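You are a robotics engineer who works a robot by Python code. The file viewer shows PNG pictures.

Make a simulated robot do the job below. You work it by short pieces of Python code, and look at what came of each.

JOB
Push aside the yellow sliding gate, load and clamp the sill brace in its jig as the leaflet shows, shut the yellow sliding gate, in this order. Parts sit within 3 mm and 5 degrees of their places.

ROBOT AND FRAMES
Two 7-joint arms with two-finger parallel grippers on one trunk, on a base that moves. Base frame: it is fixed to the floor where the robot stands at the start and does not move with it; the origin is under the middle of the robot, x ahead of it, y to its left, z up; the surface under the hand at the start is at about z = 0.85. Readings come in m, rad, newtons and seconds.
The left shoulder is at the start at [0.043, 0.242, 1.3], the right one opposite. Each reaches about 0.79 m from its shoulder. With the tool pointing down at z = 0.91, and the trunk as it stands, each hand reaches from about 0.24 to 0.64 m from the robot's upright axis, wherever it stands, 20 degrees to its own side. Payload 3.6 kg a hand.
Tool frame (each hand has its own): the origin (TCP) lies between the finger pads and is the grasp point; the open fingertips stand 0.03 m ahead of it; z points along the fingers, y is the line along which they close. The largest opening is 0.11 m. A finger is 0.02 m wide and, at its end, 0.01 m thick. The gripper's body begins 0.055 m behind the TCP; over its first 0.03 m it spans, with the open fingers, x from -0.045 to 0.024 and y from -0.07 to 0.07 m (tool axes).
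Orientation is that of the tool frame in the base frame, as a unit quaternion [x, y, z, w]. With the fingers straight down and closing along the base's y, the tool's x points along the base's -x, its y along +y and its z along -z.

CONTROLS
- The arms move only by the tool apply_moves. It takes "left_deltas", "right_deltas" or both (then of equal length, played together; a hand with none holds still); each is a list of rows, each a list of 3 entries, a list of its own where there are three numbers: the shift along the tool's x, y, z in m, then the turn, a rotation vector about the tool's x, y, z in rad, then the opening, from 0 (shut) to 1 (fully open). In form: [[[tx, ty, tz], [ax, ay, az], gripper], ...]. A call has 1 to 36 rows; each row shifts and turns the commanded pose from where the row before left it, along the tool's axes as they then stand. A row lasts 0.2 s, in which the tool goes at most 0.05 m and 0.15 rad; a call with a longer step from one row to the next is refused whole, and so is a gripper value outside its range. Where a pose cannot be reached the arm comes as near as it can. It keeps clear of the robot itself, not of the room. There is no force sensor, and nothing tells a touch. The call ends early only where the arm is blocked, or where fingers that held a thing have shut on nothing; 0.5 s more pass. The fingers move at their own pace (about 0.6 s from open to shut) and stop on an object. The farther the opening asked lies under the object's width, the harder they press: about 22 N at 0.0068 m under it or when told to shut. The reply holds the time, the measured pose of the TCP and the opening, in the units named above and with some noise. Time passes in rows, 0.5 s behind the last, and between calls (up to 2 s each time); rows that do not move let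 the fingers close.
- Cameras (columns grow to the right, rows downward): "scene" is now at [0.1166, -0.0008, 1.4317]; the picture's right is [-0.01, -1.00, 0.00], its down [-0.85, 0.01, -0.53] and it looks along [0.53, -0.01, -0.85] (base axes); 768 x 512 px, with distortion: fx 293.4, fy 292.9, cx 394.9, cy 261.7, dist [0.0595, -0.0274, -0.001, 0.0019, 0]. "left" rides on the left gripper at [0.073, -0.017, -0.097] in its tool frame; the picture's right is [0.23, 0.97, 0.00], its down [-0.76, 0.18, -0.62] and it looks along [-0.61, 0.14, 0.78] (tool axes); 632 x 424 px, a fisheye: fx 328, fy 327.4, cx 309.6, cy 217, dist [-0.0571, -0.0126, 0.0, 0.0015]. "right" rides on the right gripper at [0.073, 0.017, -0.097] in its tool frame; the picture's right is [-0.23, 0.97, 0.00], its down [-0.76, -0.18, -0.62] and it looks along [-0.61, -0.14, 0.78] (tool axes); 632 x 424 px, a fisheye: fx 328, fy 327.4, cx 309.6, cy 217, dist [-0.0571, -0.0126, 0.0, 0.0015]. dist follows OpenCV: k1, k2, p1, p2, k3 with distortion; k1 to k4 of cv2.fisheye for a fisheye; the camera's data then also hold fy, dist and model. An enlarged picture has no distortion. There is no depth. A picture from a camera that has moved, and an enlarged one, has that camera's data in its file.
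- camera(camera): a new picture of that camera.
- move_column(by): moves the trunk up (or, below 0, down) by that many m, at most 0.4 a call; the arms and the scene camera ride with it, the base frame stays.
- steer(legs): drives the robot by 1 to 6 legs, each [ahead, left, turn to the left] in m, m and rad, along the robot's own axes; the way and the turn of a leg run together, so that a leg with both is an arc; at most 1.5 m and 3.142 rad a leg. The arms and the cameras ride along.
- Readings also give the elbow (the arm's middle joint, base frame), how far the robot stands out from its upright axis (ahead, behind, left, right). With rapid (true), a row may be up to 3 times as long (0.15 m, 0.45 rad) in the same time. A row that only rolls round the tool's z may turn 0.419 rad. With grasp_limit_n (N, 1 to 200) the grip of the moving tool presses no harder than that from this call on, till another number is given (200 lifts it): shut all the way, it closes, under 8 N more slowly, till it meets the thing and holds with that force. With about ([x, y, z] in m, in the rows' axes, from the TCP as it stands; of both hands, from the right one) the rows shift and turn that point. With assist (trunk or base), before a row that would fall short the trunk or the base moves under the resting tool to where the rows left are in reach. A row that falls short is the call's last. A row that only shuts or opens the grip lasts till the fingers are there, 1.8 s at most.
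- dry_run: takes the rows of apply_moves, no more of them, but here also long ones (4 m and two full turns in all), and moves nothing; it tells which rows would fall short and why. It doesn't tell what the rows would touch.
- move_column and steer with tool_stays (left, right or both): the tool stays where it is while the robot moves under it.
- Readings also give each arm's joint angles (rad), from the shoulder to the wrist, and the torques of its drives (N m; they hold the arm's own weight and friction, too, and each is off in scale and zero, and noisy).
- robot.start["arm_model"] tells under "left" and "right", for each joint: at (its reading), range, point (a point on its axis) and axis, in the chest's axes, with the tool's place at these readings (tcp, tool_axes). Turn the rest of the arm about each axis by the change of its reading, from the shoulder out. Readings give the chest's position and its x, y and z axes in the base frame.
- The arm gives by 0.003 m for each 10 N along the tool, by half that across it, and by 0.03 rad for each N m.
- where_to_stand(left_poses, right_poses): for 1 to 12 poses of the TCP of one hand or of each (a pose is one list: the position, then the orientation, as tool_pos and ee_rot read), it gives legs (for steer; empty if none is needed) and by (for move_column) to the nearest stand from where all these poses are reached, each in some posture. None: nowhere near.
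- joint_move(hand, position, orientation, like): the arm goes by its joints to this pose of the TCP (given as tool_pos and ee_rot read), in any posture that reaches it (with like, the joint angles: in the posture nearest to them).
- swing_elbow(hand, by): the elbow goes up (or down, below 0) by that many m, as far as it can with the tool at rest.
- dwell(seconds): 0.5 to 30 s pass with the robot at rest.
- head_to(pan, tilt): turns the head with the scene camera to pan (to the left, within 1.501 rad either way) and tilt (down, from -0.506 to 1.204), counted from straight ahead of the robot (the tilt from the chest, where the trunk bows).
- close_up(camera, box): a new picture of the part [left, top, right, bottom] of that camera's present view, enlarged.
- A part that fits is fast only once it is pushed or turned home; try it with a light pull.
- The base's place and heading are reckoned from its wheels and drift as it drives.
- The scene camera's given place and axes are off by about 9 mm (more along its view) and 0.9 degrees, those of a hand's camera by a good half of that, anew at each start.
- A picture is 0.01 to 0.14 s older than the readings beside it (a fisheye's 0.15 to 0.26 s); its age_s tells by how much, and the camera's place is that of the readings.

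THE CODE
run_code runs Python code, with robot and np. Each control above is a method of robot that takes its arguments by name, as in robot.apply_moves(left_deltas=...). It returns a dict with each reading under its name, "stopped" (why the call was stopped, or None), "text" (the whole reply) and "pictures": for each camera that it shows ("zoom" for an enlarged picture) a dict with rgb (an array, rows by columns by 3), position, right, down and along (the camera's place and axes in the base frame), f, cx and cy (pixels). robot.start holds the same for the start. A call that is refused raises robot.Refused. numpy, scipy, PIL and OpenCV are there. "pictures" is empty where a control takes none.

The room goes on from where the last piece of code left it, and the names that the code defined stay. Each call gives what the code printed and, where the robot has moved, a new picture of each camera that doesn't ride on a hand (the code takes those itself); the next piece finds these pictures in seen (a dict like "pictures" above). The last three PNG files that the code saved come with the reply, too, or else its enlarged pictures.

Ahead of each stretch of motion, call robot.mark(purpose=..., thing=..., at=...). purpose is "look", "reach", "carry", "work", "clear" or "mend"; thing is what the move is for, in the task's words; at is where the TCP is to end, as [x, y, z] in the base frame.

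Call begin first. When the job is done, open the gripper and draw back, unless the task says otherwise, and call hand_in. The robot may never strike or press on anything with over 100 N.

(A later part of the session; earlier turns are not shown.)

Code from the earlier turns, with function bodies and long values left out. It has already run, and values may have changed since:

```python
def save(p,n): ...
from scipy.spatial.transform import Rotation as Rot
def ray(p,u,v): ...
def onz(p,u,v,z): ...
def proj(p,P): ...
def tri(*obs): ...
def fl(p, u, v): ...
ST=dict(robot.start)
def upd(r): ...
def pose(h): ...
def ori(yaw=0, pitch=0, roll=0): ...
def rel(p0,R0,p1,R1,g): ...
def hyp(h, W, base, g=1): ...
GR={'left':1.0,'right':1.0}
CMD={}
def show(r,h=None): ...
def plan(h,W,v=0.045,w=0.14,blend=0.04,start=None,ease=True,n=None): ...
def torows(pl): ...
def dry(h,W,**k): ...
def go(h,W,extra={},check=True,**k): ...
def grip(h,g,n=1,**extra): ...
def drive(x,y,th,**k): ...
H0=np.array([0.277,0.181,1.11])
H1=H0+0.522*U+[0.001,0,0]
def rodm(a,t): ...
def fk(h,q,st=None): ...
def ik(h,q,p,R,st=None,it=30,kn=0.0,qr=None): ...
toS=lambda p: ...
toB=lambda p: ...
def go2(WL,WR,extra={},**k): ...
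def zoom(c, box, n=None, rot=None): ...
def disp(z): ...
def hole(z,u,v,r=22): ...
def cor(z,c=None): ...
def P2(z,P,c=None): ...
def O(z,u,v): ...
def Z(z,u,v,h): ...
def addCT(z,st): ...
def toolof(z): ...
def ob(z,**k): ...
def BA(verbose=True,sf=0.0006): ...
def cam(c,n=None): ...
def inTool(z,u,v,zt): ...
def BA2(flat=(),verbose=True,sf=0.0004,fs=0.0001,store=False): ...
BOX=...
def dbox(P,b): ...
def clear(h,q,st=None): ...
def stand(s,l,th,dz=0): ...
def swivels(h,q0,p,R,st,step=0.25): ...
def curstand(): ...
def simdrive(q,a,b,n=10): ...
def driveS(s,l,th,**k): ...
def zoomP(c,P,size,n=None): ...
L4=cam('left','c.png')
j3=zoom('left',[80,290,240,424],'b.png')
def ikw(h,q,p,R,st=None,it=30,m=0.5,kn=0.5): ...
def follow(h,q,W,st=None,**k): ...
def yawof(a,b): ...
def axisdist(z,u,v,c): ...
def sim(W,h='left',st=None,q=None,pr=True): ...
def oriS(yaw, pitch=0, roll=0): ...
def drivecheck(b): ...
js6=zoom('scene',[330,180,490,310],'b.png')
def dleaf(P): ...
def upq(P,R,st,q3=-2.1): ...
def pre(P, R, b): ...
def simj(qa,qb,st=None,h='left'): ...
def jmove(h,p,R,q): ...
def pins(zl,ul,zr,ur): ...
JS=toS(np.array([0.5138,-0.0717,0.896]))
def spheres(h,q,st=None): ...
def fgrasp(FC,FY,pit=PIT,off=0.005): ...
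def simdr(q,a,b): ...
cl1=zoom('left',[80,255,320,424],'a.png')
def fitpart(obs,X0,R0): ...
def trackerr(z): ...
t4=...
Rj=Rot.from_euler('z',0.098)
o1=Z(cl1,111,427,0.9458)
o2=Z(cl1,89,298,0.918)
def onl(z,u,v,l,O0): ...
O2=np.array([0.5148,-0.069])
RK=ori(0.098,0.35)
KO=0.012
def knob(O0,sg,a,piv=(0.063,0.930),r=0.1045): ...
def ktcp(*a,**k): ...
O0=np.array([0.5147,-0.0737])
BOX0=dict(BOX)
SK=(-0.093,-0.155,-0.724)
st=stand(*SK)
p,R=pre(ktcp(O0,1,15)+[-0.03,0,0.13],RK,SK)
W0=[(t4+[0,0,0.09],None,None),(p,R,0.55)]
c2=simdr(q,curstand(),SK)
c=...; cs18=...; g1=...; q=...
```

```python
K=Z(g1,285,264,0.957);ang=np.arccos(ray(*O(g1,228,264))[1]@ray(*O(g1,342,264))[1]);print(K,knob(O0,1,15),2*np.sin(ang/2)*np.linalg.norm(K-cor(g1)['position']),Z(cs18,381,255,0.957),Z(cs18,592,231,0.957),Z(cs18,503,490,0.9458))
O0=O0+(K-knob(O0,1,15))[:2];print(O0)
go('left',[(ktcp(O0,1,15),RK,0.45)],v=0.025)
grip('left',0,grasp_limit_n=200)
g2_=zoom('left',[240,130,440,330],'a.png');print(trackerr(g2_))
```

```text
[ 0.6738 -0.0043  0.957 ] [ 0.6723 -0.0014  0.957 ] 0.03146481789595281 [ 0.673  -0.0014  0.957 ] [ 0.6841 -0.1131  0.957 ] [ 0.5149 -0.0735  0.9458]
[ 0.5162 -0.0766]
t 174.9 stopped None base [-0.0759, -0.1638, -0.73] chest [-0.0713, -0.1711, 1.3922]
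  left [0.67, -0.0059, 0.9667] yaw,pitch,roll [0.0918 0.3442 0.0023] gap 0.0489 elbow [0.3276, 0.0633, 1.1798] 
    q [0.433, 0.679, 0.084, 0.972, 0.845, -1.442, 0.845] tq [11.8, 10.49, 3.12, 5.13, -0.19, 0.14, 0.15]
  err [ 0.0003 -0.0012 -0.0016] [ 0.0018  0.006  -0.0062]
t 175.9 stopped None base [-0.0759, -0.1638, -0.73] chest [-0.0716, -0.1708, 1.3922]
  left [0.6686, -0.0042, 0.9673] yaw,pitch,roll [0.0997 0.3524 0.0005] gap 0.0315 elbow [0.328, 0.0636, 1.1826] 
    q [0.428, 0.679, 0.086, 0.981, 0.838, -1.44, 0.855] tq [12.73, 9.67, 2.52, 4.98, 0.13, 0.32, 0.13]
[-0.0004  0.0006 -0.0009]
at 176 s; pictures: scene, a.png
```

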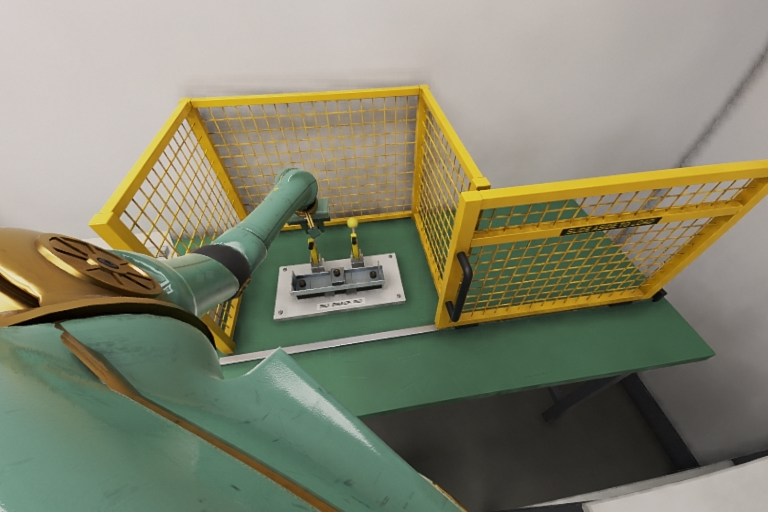

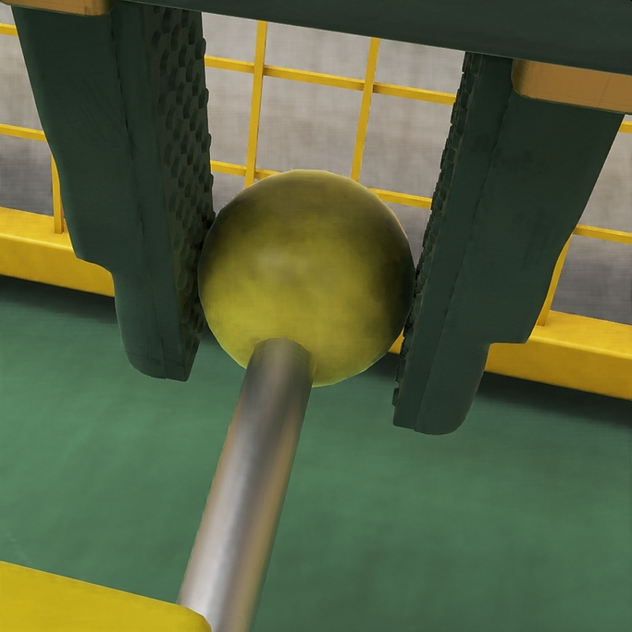

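```python
def ballT(z,u,v,r):
    ang=np.arccos(ray(*O(z,u-r,v))[1]@ray(*O(z,u+r,v))[1]);o,d=ray(*O(z,u,v));P=o+d*0.016/np.sin(ang/2);p,R=toolof(z)
    return R.inv().apply(P-p),Rj.inv().apply(P-[O0[0],O0[1],0])
print(ballT(g2_,306,278,108))
for k in('armL','leverL','knobL'): BOX.pop(k)
robot.mark(purpose='work',thing='left clamp lever',at=list(ktcp(O0,1,120)))
W=[(ktcp(O0,1,a),RK,None) for a in range(20,81,5)];q,c=sim(W)
go('left',W,v=0.014)
g3=zoom('left',[240,130,440,330],'a.png');print(trackerr(g3),clear('left',ST['left_joint angles']))
cs19=zoomP('scene',knob(O0,1,60)-[0.03,0,0.05],140,'c.png');L18=cam('left','b.png')
```

```text
(array([-0.0015,  0.    ,  0.0132]), array([0.1661, 0.0571, 0.9557]))
[0.052, 0.046, 0.045, 0.045] (0.045, 'fore', 'lpost') ikerr 0.0 [ 0.12  0.66  0.28  1.64  1.07 -1.96  1.25] elbow [0.2821 0.0868 1.155 ]
t 178.3 stopped None base [-0.0759, -0.1638, -0.73] chest [-0.0707, -0.1711, 1.391]
  left [0.5894, -0.0109, 1.0412] yaw,pitch,roll [0.1044 0.3506 0.0039] gap 0.0315 elbow [0.2731, 0.1075, 1.1543] 
    q [0.117, 0.658, 0.286, 1.637, 1.056, -1.957, 1.241] tq [12.77, 9.61, 3.05, 7.01, 0.55, 1.04, -0.01]
  err [ 0.0021  0.0019 -0.003 ] [ 0.0039 -0.0002  0.0064]
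[ 0.0017  0.0012 -0.0029] (0.046, 'fore', 'lpost')
at 178 s; pictures: scene, a.png, c.png, b.png
```

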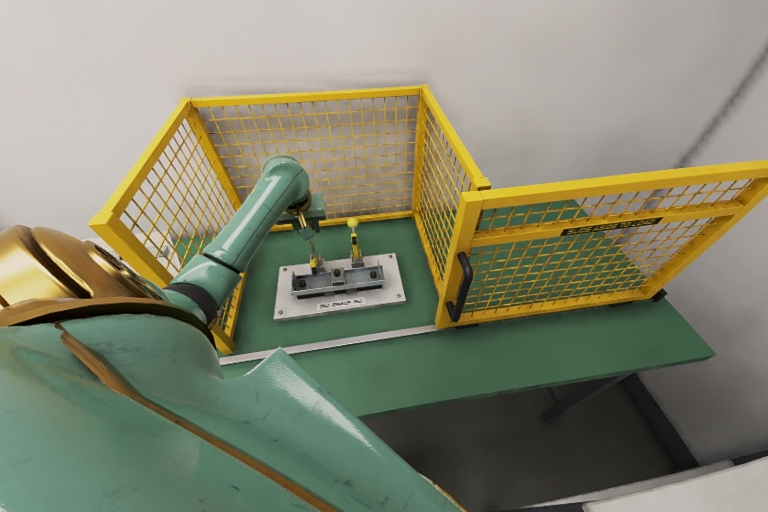

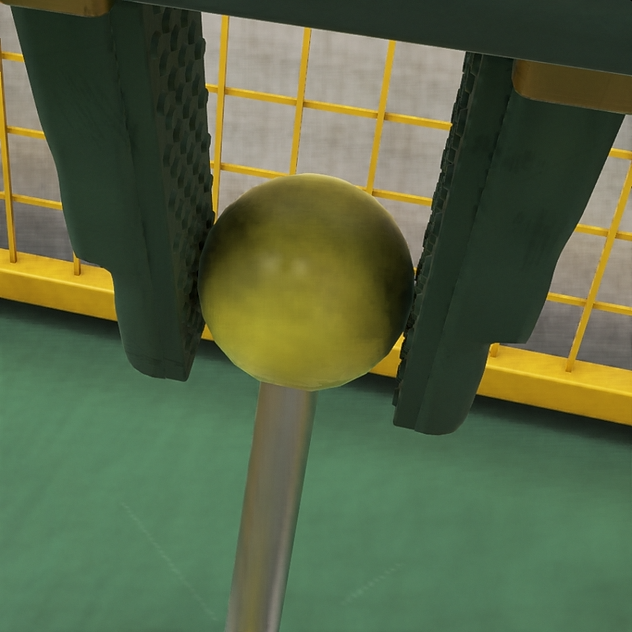

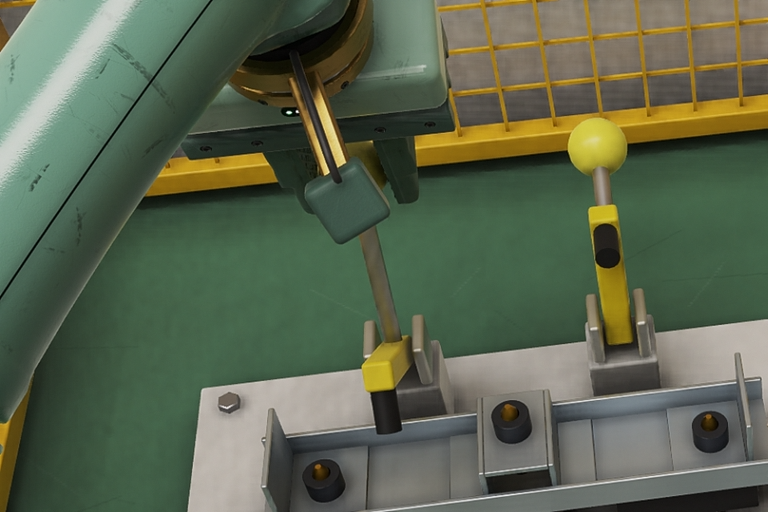

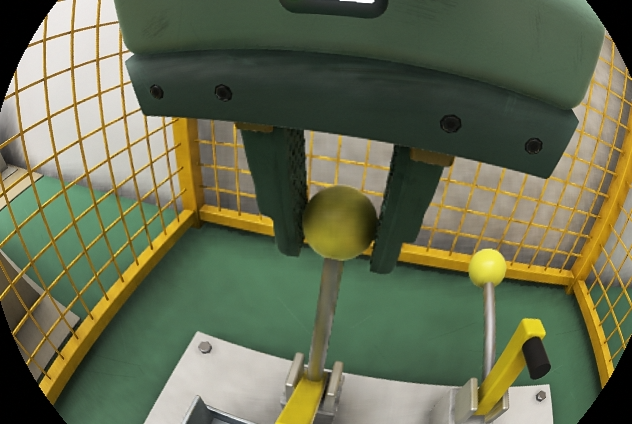

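```python
KP=dict(piv=(0.067,0.931),r=0.100)
W=[(ktcp(O0+[0,0.001],1,a,**KP),RK,None) for a in range(84,113,4)];q,c=sim(W)
go('left',W,v=0.011)
g4=zoom('left',[240,130,440,330],'a.png');print(trackerr(g4),clear('left',ST['left_joint angles']))
cs20=zoomP('scene',knob(O0,1,120)-[0,0,0.1],70,'c.png');L19=cam('left','b.png')
```

```text
[0.052, 0.061] (0.052, 'fore', 'lpost') ikerr 0.0 [-0.04  0.59  0.33  1.85  1.07 -2.03  1.35] elbow [0.2449 0.1034 1.1362]
t 180.0 stopped None base [-0.076, -0.1638, -0.73] chest [-0.0731, -0.1726, 1.3901]
  left [0.5353, -0.0162, 1.0385] yaw,pitch,roll [0.1043 0.3545 0.0037] gap 0.0315 elbow [0.2328, 0.1254, 1.135] 
    q [-0.04, 0.597, 0.332, 1.857, 1.073, -2.032, 1.349] tq [6.6, 7.42, 2.57, 2.63, 0.09, 0.28, 0.07]
  err [-0.0007  0.0006  0.0035] [ 0.0041 -0.0041  0.0063]
[-0.0006  0.0001  0.0038] (0.063, 'fore', 'lpost')
at 180 s; pictures: scene, a.png, c.png, b.png
```

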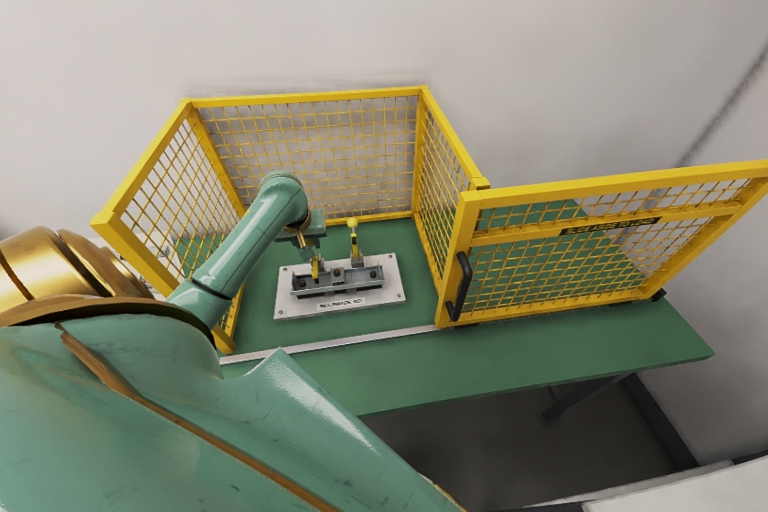

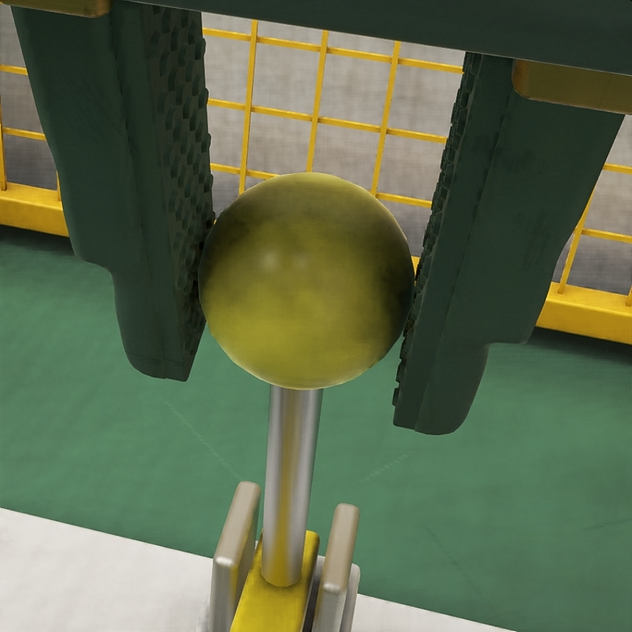

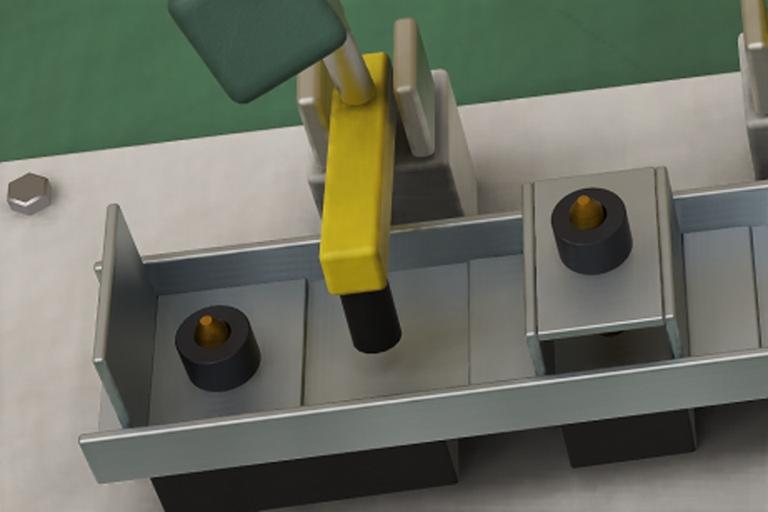

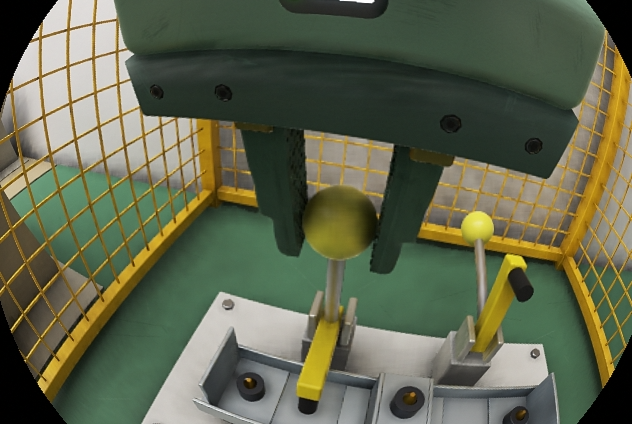

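```python
KP=dict(piv=(0.0608,0.9232),r=0.108);O1=O0+[0,0.001]
W=[(ktcp(O1,1,a,**KP),RK,None) for a in (110,113,116,119)]
go('left',W,v=0.006)
g5=zoom('left',[240,130,440,330],'a.png');print(trackerr(g5))
cs21=zoomP('scene',knob(O0,1,120)-[0,0,0.1],70,'c.png');g6=zoom('left',[240,300,400,424],'b.png')
```

```text
t 181.2 stopped None base [-0.0757, -0.1638, -0.731] chest [-0.0704, -0.1717, 1.3922]
  left [0.5185, -0.0182, 1.0317] yaw,pitch,roll [0.1047 0.3546 0.0056] gap 0.0315 elbow [0.2177, 0.1297, 1.1335] 
    q [-0.093, 0.569, 0.337, 1.918, 1.056, -2.035, 1.374] tq [4.65, 5.22, 0.99, 3.81, 0.99, 0.23, 0.1]
  err [0.0035 0.0007 0.0028] [ 0.0061 -0.004   0.0067]
[0.0039 0.0017 0.0028]
at 181 s; pictures: scene, a.png, c.png, b.png
```

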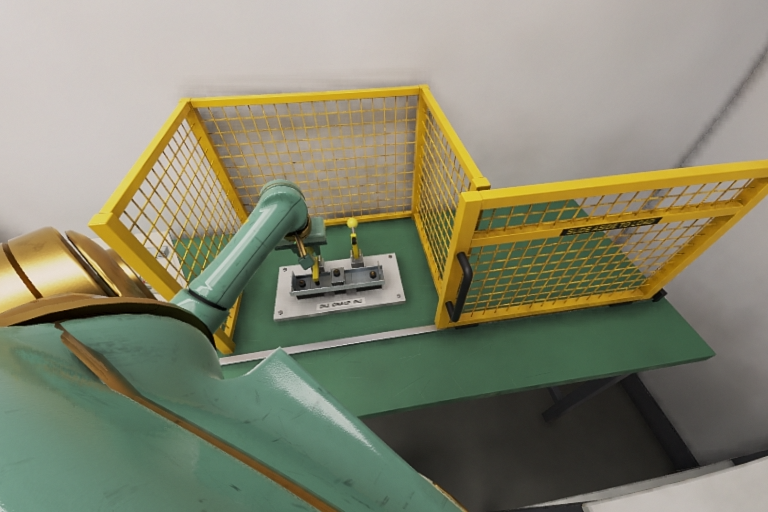

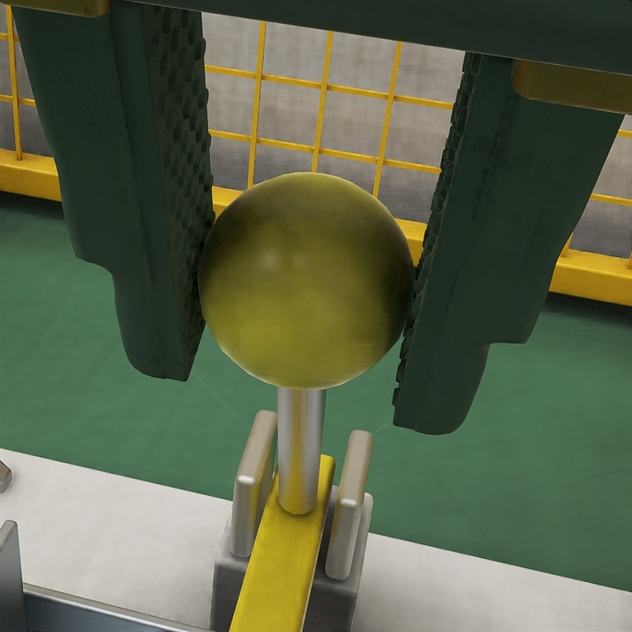

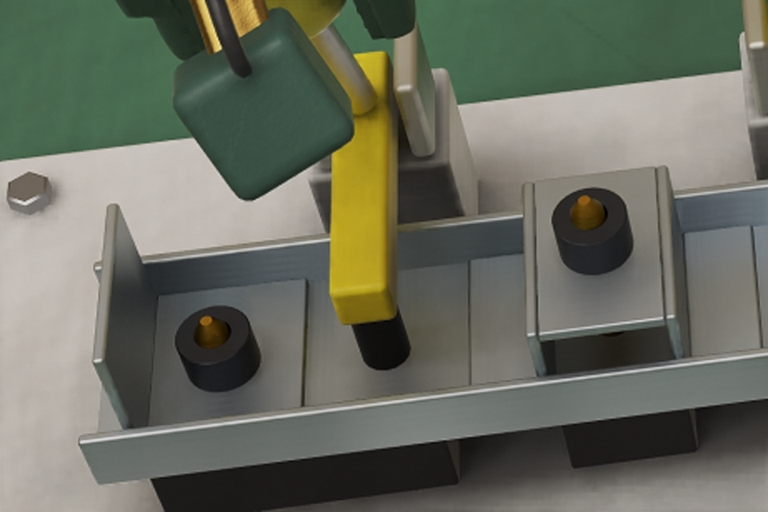

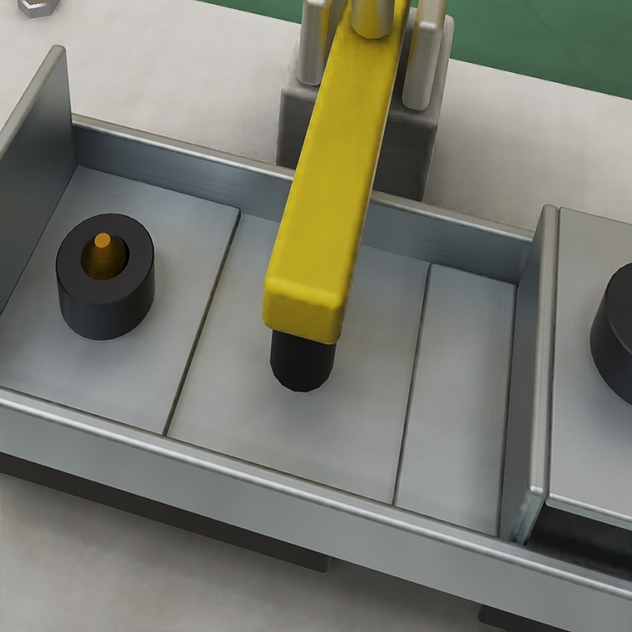

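```python
def force(dt,h='left'):
    P,t,Rt,A=fk(h,ST[h+'_joint angles']);Jv=np.cross(A,t+Rt[:,2]*KO-P);w=1/np.array([.7,.7,.4,.4,.1,.1,.1])
    return toS(np.linalg.lstsq(Jv*w[:,None],np.array(dt)*w,rcond=None)[0])
tq0=np.array([6.6,7.42,2.57,2.63,0.09,0.28,0.07])
print(force(np.array(ST['left_joint torques'])-tq0))
pl=Z(g6,102,240,0.918);Oc=(pl+Rj.apply([0,-0.0945,0]))[:2];print(Oc,O0)
print('pad front edge on floor',Rj.inv().apply(Z(g6,298,392,0.8977)-[*Oc,0]))
for a,b in(((265,283),(341,298)),((330,32),(396,43))):
    ang=np.arccos(ray(*O(g6,*a))[1]@ray(*O(g6,*b))[1])
    print([ (zz,round(np.linalg.norm(Z(g6,*a,zz)-Z(g6,*b,zz)),4)) for zz in(0.925,0.93,0.935)],Rj.inv().apply(Z(g6,*a,0.93)-[*Oc,0]))
print(ballT(g5,306,281,108))
```

```text
[-7.6978 -0.9172  1.8773]
[ 0.5164 -0.0714] [ 0.5162 -0.0766]
pad front edge on floor [-0.0065  0.0546  0.8977]
[(0.925, np.float64(0.0133)), (0.93, np.float64(0.0129)), (0.935, np.float64(0.0125))] [-0.0067  0.062   0.93  ]
[(0.925, np.float64(0.0146)), (0.93, np.float64(0.0142)), (0.935, np.float64(0.0138))] [0.0492 0.0633 0.93  ]
(array([-0.0012, -0.0001,  0.0135]), array([0.0147, 0.0597, 1.0196]))
at 181 s; pictures: none, as the robot has not moved
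```

```python
go('left',[(ktcp(O1,1,122,**KP),RK,None)],v=0.003)
g7=zoom('left',[240,130,440,330],'a.png');print(trackerr(g7),force(np.array(ST['left_joint torques'])-tq0))
cs22=zoomP('scene',knob(O0,1,120)-[0,0,0.1],70,'c.png');g8=zoom('left',[240,300,400,424],'b.png')
```

```text
t 182.1 stopped None base [-0.0758, -0.1638, -0.73] chest [-0.0695, -0.1726, 1.3913]
  left [0.5185, -0.0184, 1.0303] yaw,pitch,roll [0.1063 0.3667 0.0027] gap 0.0315 elbow [0.2184, 0.1274, 1.1312] 
    q [-0.101, 0.564, 0.335, 1.929, 1.04, -2.025, 1.375] tq [0.19, 1.02, -1.93, 2.67, 2.39, -0.25, 0.16]
  err [0.0084 0.001  0.0042] [ 0.0044 -0.0163  0.0083]
[0.0079 0.0014 0.0037] [-18.3981  -0.4893  -2.5387]
at 182 s; pictures: scene, a.png, c.png, b.png
```

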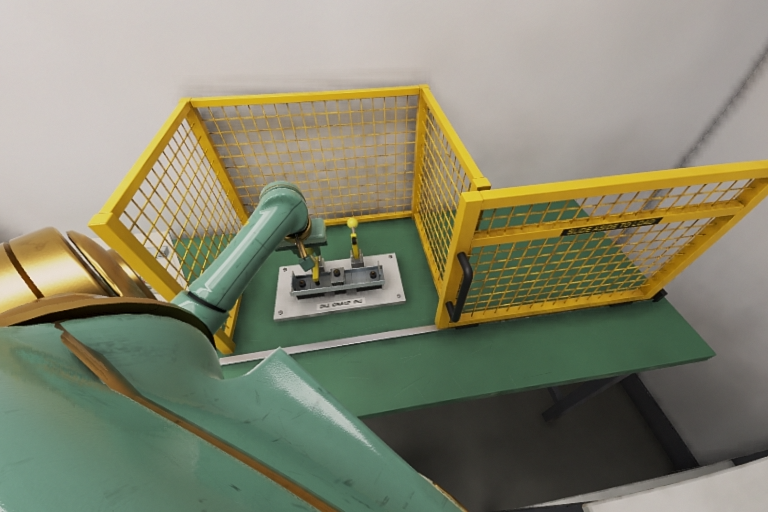

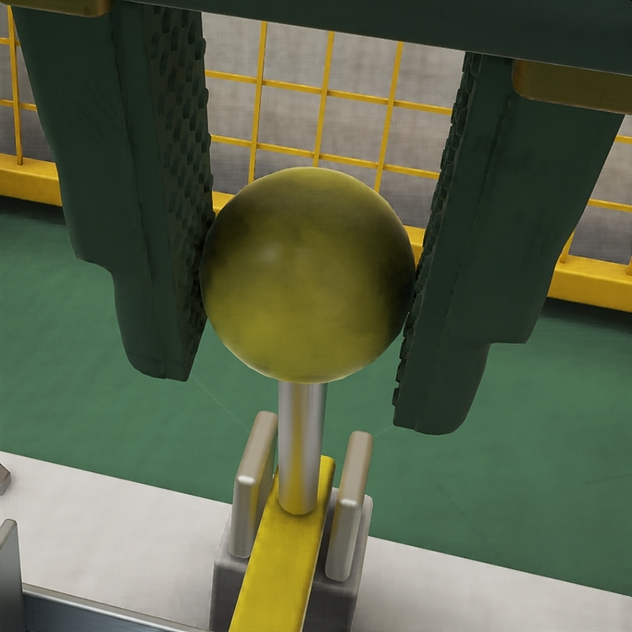

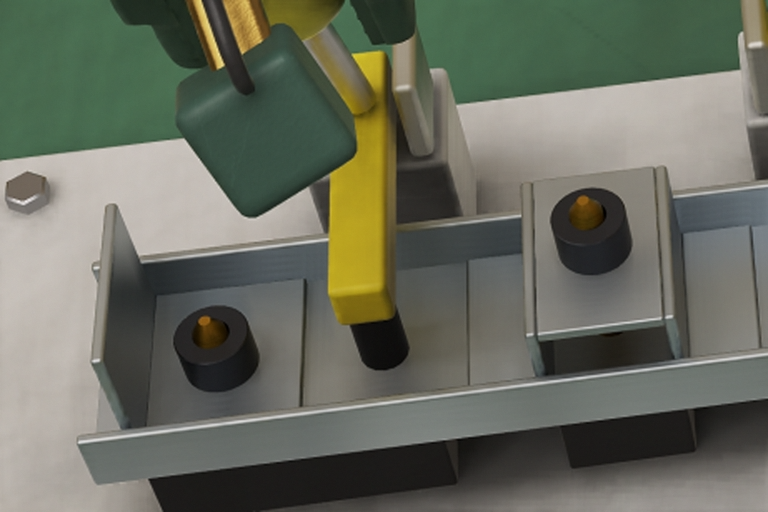

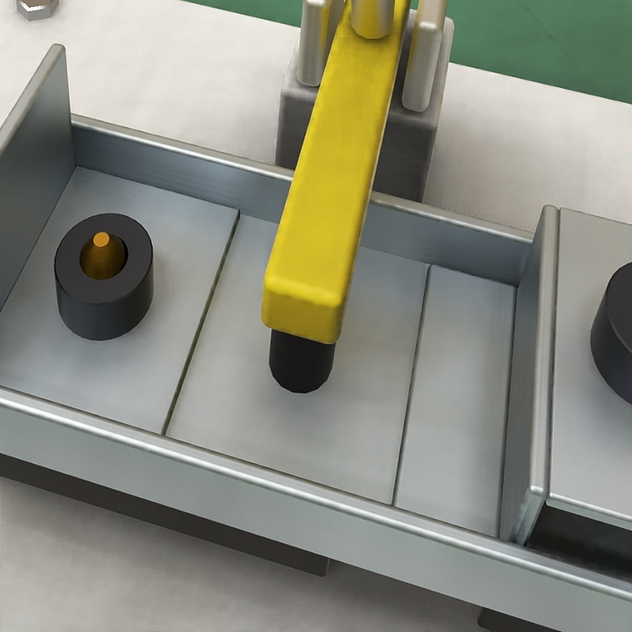

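```python
pk=ktcp(O1,1,117.3,**KP)
robot.mark(purpose='clear',thing='left clamp lever',at=list(pk+[0,0,0.05]))
rows=torows((CMD['left'],[(pk,RK,0)]))+[[[0,0,0],[0,0,0],0.52]]
show(robot.apply_moves(left_deltas=rows),'left');CMD['left']=(pk,RK);GR['left']=0.52
cs23=zoomP('scene',knob(O0,1,120)-[0,0,0.1],70,'b.png')
y=JS[1]+0.0565;BOX['shutL']=([JS[0]-0.01,y-0.018,0.85],[JS[0]+0.08,y+0.018,1.038])
robot.mark(purpose='reach',thing='right clamp lever',at=list(ktcp(O1,-1,15)))
W=[(pk+[-0.005,0,0.058],RK,None),(ktcp(O1,-1,15)+[-0.02,0.02,0.115],RK,None),(ktcp(O1,-1,15)+[-0.005,0,0.055],RK,None)];q,c=sim(W)
if c>0.025 and dry('left',W+[(ktcp(O1,-1,15),RK,None)]):
    go('left',W,blend=0.025)
    i1=zoom('left',[215,170,465,420],'a.png');cs24=zoomP('scene',[*O0,0.93],140,'c.png');print(trackerr(i1))
```

```text
t 183.4 stopped None base [-0.0759, -0.1638, -0.73] chest [-0.0719, -0.173, 1.3916]
  left [0.5191, -0.0203, 1.0308] yaw,pitch,roll [0.1    0.3502 0.0026] gap 0.0576 elbow [0.2241, 0.1266, 1.1323] 
    q [-0.084, 0.571, 0.332, 1.908, 1.063, -2.035, 1.372] tq [6.41, 9.11, 3.65, 4.78, -0.28, 0.01, 0.08]
[0.06, 0.061, 0.056, 0.059, 0.076, 0.081, 0.061, 0.054] (0.054, 'body', 'shutL') ikerr 0.0 [ 0.66  0.59 -0.1   1.    0.83 -1.65  1.1 ] elbow [ 0.349  -0.0283  1.1983]
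9 rows: every row is in reach
t 185.4 stopped None base [-0.0759, -0.1638, -0.73] chest [-0.0717, -0.1734, 1.3916]
  left [0.675, -0.1171, 1.0225] yaw,pitch,roll [0.1    0.3482 0.0027] gap 0.0576 elbow [0.3485, 0.0021, 1.1946] 
    q [0.656, 0.583, -0.105, 1.014, 0.833, -1.665, 1.117] tq [15.22, 7.94, 2.94, 5.23, -0.34, 0.11, 0.11]
  err [-0.0008 -0.001  -0.0008] [0.0025 0.0021 0.002 ]
[-0.0011 -0.0018 -0.0009]
at 185 s; pictures: scene, b.png, a.png, c.png
```

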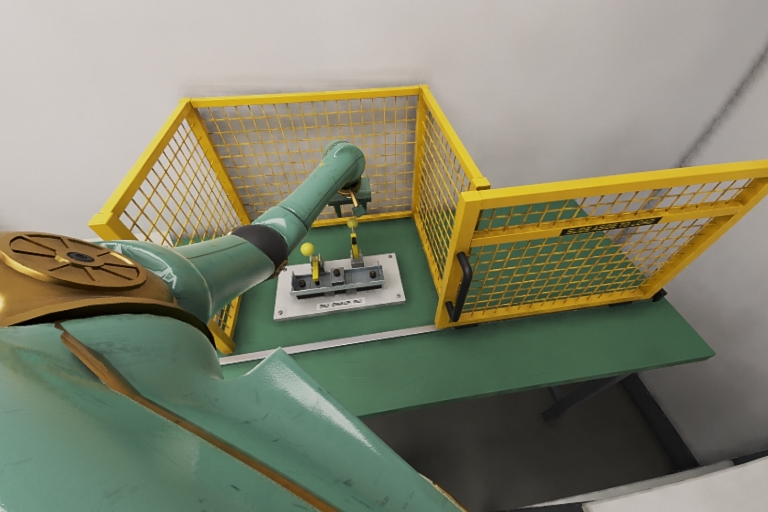

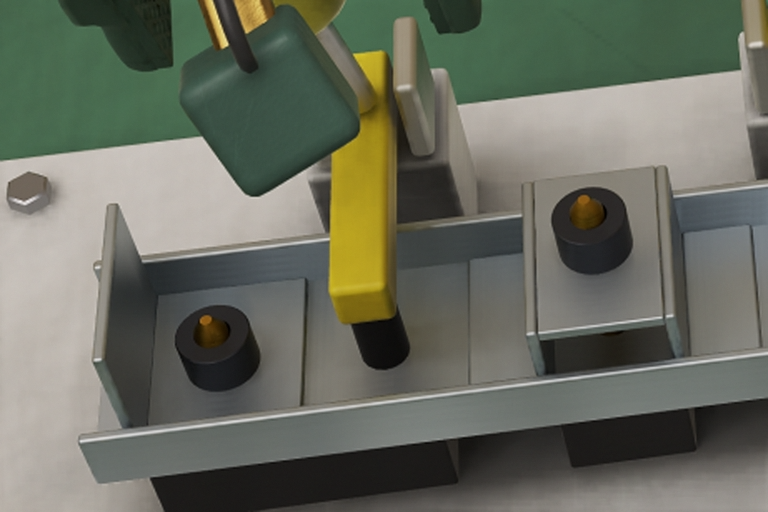

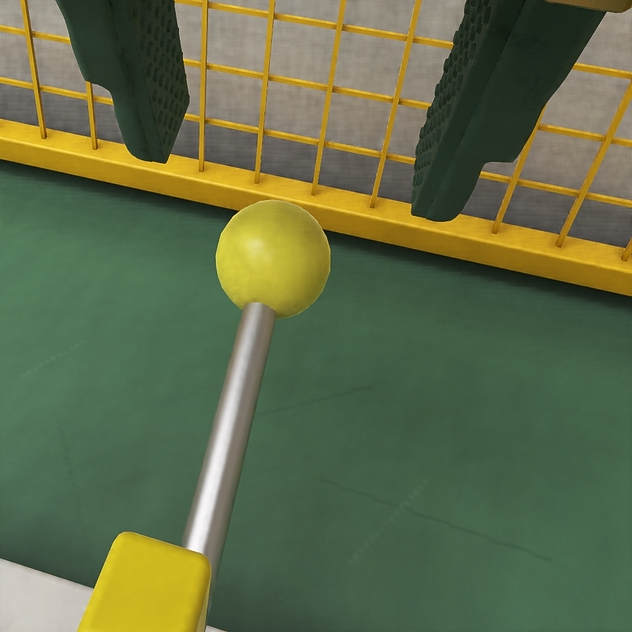

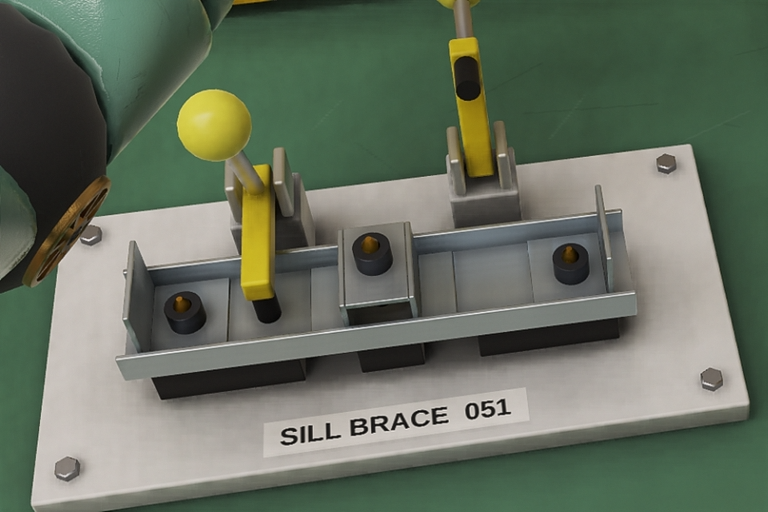

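```python
K=Z(i1,273.5,259,0.956);dK=Rj.inv().apply(K-knob(O1,-1,17.5,**KP));print(dK)
O3=O1+Rj.apply([0,dK[1]+0.001,0])[:2]
if abs(dK[0])<0.005:
    go('left',[(ktcp(O3,-1,18,**KP),RK,0.45)],v=0.025)
    grip('left',0)
    i2=zoom('left',[240,130,440,330],'a.png')
    for k in('armR','leverR','knobR'): BOX.pop(k)
    if abs(ST['left_finger_gap']-0.0315)<0.002:
        robot.mark(purpose='work',thing='right clamp lever',at=list(ktcp(O3,-1,118,**KP)))
        W=[(ktcp(O3,-1,a,**KP),RK,None) for a in np.linspace(22,119.5,21)];q,c=sim(W)
        go('left',W,v=0.013)
        i3=zoom('left',[240,130,440,330],'a.png');print(trackerr(i3));i4=zoom('left',[240,300,400,424],'b.png');cs25=zoomP('scene',[*O0,0.93],140,'c.png')
```

```text
[-0.0014 -0.0001  0.0003]
t 186.7 stopped None base [-0.0759, -0.1638, -0.73] chest [-0.0718, -0.1733, 1.3916]
  left [0.6811, -0.1145, 0.9672] yaw,pitch,roll [0.1003 0.3483 0.0047] gap 0.0508 elbow [0.3537, -0.0126, 1.2001] 
    q [0.712, 0.55, -0.171, 0.75, 0.735, -1.388, 0.981] tq [16.14, 7.64, 1.99, 4.49, -0.32, 0.09, 0.06]
  err [ 0.0008  0.0008 -0.0006] [0.0045 0.0022 0.0023]
t 187.2 stopped None base [-0.0758, -0.1638, -0.73] chest [-0.07, -0.1721, 1.3925]
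  left [0.6809, -0.1159, 0.9673] yaw,pitch,roll [0.1    0.3482 0.0027] gap 0.0315 elbow [0.3537, -0.0126, 1.2001] 
    q [0.709, 0.55, -0.171, 0.752, 0.735, -1.388, 0.983] tq [15.84, 7.44, 2.03, 4.26, -0.46, -0.16, 0.09]
[0.04, 0.037, 0.05, 0.056, 0.05, 0.049] (0.037, 'body', 'shutL') ikerr 0.0 [ 0.2   0.49  0.03  1.79  0.97 -2.13  1.57] elbow [0.2631 0.0316 1.1259]
t 190.7 stopped None base [-0.0756, -0.1638, -0.73] chest [-0.0689, -0.1719, 1.3913]
  left [0.5305, -0.1287, 1.0302] yaw,pitch,roll [0.1004 0.3526 0.0045] gap 0.0316 elbow [0.2652, 0.0511, 1.1287] 
    q [0.209, 0.49, 0.03, 1.78, 0.972, -2.142, 1.573] tq [7.0, 2.5, -0.19, 3.83, 1.44, 0.3, 0.07]
  err [0.0054 0.0018 0.0017] [ 0.0047 -0.0021  0.0024]
[0.0058 0.0011 0.0018]
at 191 s; pictures: scene, a.png, b.png, c.png
```

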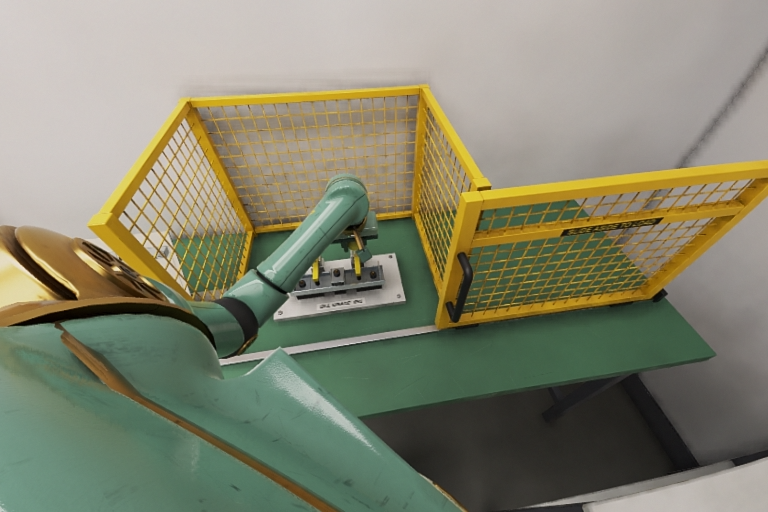

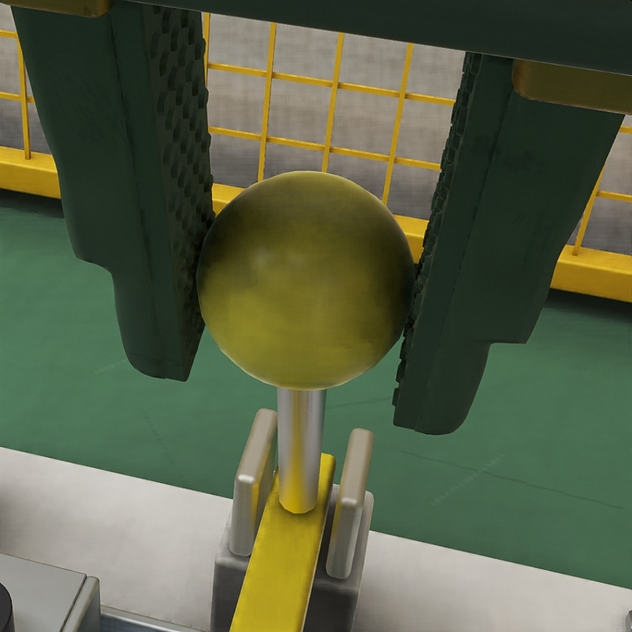

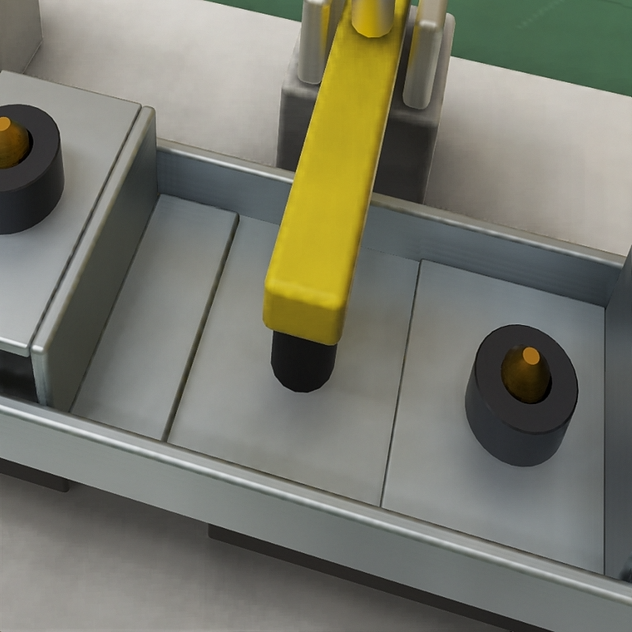

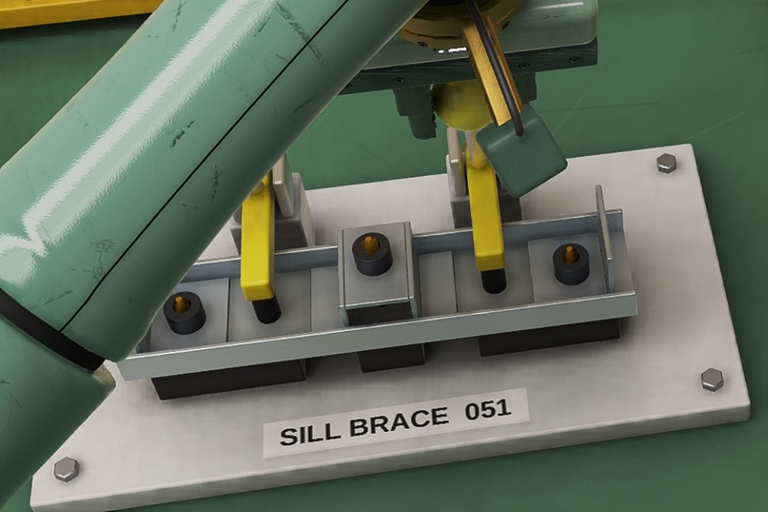

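```python
pk=ktcp(O3,-1,117,**KP)
robot.mark(purpose='clear',thing='right clamp lever',at=list(toB([0.42,-0.2,1.14])))
rows=torows((CMD['left'],[(pk,RK,0)]))+[[[0,0,0],[0,0,0],0.52]]
show(robot.apply_moves(left_deltas=rows),'left');CMD['left']=(pk,RK);GR['left']=0.52
print(toS(H1),toS(H0))
Rg=ori(0.091,0.7);ax=Rg.apply([0,0,1])
W0=[(pk+[-0.015,0,0.05],RK,None),(toB([0.42,-0.23,1.13]),ori(0.091,0.65),None)]
q1,c=sim(W0)
for SG in((-0.27,-0.155,-0.73),(-0.31,-0.155,-0.73)):
    simdr(q1,curstand(),SG);st=stand(*SG)
    q,c=sim([(H1-0.09*ax,Rg,None),(H1,Rg,None)],st=st,q=q1)
    BX={k:BOX.pop(k) for k in('gate','handle')};BOX['gate']=([0.335,-0.93,0.85],[0.365,0.175,1.27])
    q,c=sim([(H0,Rg,None),(H0-0.09*ax,Rg,None)],st=st,q=q);BOX.update(BX)
zb_=zoom('scene',[560,330,768,512],'a.png')
```

```text
t 191.8 stopped None base [-0.0759, -0.1638, -0.73] chest [-0.0711, -0.1726, 1.3908]
  left [0.5302, -0.1312, 1.0315] yaw,pitch,roll [ 0.1033  0.3503 -0.002 ] gap 0.0577 elbow [0.2631, 0.054, 1.1266] 
    q [0.213, 0.49, 0.03, 1.772, 0.974, -2.128, 1.566] tq [11.09, 6.89, 2.72, 4.7, -0.38, -0.01, 0.05]
[ 0.2929 -0.3679  1.11  ] [0.2919 0.1542 1.11  ]
[0.067, 0.102, 0.084, 0.056, 0.047] (0.047, 'body', 'gate') ikerr 0.0 [ 0.21  0.26 -0.15  2.24  0.83 -2.64  1.92] elbow [ 0.216  -0.0243  1.0984]
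drive (0.047, 'body', 'gate')
[0.075, 0.073, 0.082, 0.084, 0.062, 0.023, 0.006] (0.006, 'body', 'handle') ikerr 0.0 [ 0.57  0.16 -0.37  1.64  0.47 -2.21  1.79] elbow [ 0.0765 -0.1203  1.1391]
[0.047, 0.047, 0.047, 0.047, 0.047, 0.047, 0.047, 0.048, 0.048, 0.048, 0.048, 0.05, 0.066, 0.093, 0.106] (0.047, 'box', 'gate') ikerr 0.0 [-0.79  0.28  1.34  2.45  1.39 -1.75  0.84] elbow [-0.1348  0.2164  1.1856]
drive (0.047, 'body', 'gate')
[0.103, 0.092, 0.092, 0.087, 0.063, 0.023, 0.006] (0.006, 'body', 'handle') ikerr 0.0 [ 0.65  0.24 -0.4   1.52  0.52 -2.1   1.75] elbow [ 0.0666 -0.1162  1.1581]
[0.047, 0.047, 0.047, 0.047, 0.047, 0.047, 0.047, 0.048, 0.048, 0.048, 0.048, 0.05, 0.066, 0.093, 0.106] (0.047, 'box', 'gate') ikerr 0.0 [-0.77  0.42  1.29  2.33  1.35 -1.72  0.88] elbow [-0.1355  0.2299  1.1939]
at 192 s; pictures: scene, a.png
```

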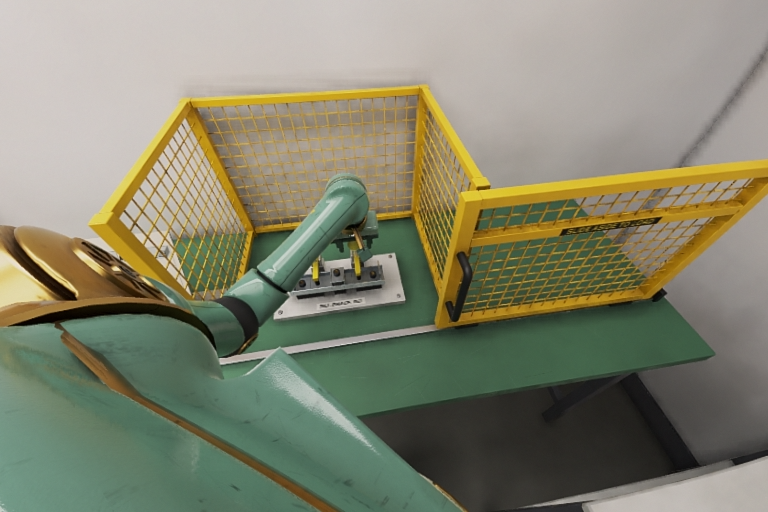

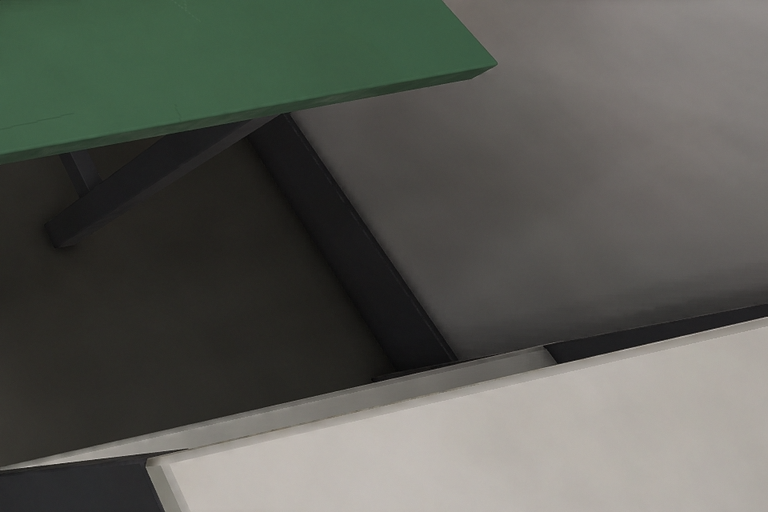

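```python
SG=(-0.33,-0.145,-0.73)
W0=[(pk+[-0.015,0,0.05],RK,None),(toB([0.465,-0.21,1.14]),ori(0.091,0.6),None)]
sim(W0);go('left',W0)
fin1=zoom('left',[60,240,420,424],'a.png')
c=drivecheck(SG);print(c)
if c[0]>0.04:
    robot.mark(purpose='reach',thing='yellow sliding gate',at=list(H1))
    driveS(*SG)
    W=[(H1-0.1*ax,Rg,0.55)];q,c=sim(W)
    if c>0.04 and dry('left',W+[(H1,Rg,None),(H0,Rg,None),(H0-0.09*ax,Rg,None)],blend=0):
        go('left',W)
        L20=cam('left','b.png');fin2=zoomP('scene',[*O0,0.93],115,'c.png')
```

```text
[0.069, 0.109, 0.086, 0.072] (0.069, 'body', 'shutL') ikerr 0.0 [ 0.27  0.36 -0.04  2.16  1.01 -2.64  1.89] elbow [ 0.2509 -0.0127  1.1142]
t 193.1 stopped None base [-0.0759, -0.1638, -0.73] chest [-0.0706, -0.1727, 1.3903]
  left [0.482, -0.1678, 1.1404] yaw,pitch,roll [ 0.0962  0.5998 -0.0004] gap 0.0577 elbow [0.2489, 0.0094, 1.1171] 
    q [0.274, 0.351, -0.035, 2.161, 1.004, -2.642, 1.887] tq [10.38, 4.01, 1.89, 4.41, -0.45, -0.15, 0.04]
  err [0.0002 0.     0.0004] [-0.0004  0.0002  0.0052]
(0.068, 'body', 'gate')
t 195.5 stopped None base [-0.3198, -0.1765, -0.729] chest [-0.3076, -0.1804, 1.3918]
  left [0.2454, -0.1786, 1.1393] yaw,pitch,roll [0.0924 0.5954 0.001 ] gap 0.0577 elbow [0.0151, -0.0022, 1.1163] 
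    q [0.276, 0.347, -0.035, 2.157, 1.004, -2.642, 1.887] tq [11.12, 3.5, 2.09, 4.13, -0.34, -0.22, 0.09]
  right [-0.3627, -0.7072, 1.2198] yaw,pitch,roll [-0.7198  0.3007 -0.0006] gap 0.0541 elbow [-0.6691, -0.5813, 1.4838] 
    q [0.492, 1.925, -0.628, 2.295, -1.911, 1.176, -2.887] tq [4.05, 13.93, 7.83, -3.46, -0.43, -0.12, 0.17]
[0.1, 0.087, 0.092, 0.101, 0.105] (0.087, 'body', 'handle') ikerr 0.0 [ 0.69  0.07 -0.31  1.7   0.6  -2.5   1.85] elbow [ 0.0227 -0.149   1.1623]
21 rows: every row is in reach
t 197.0 stopped None base [-0.3196, -0.1764, -0.729] chest [-0.3088, -0.1804, 1.3908]
  left [0.2608, -0.3446, 1.1878] yaw,pitch,roll [0.0918 0.7012 0.0005] gap 0.0608 elbow [0.0562, -0.1318, 1.1691] 
    q [0.723, 0.159, -0.403, 1.698, 0.787, -2.588, 2.019] tq [16.01, 0.17, 2.28, 4.73, -0.48, -0.21, 0.07]
  err [0.0006 0.0017 0.0013] [ 0.0006 -0.0011  0.0008]
at 197 s; pictures: scene, a.png, b.png, c.png
```

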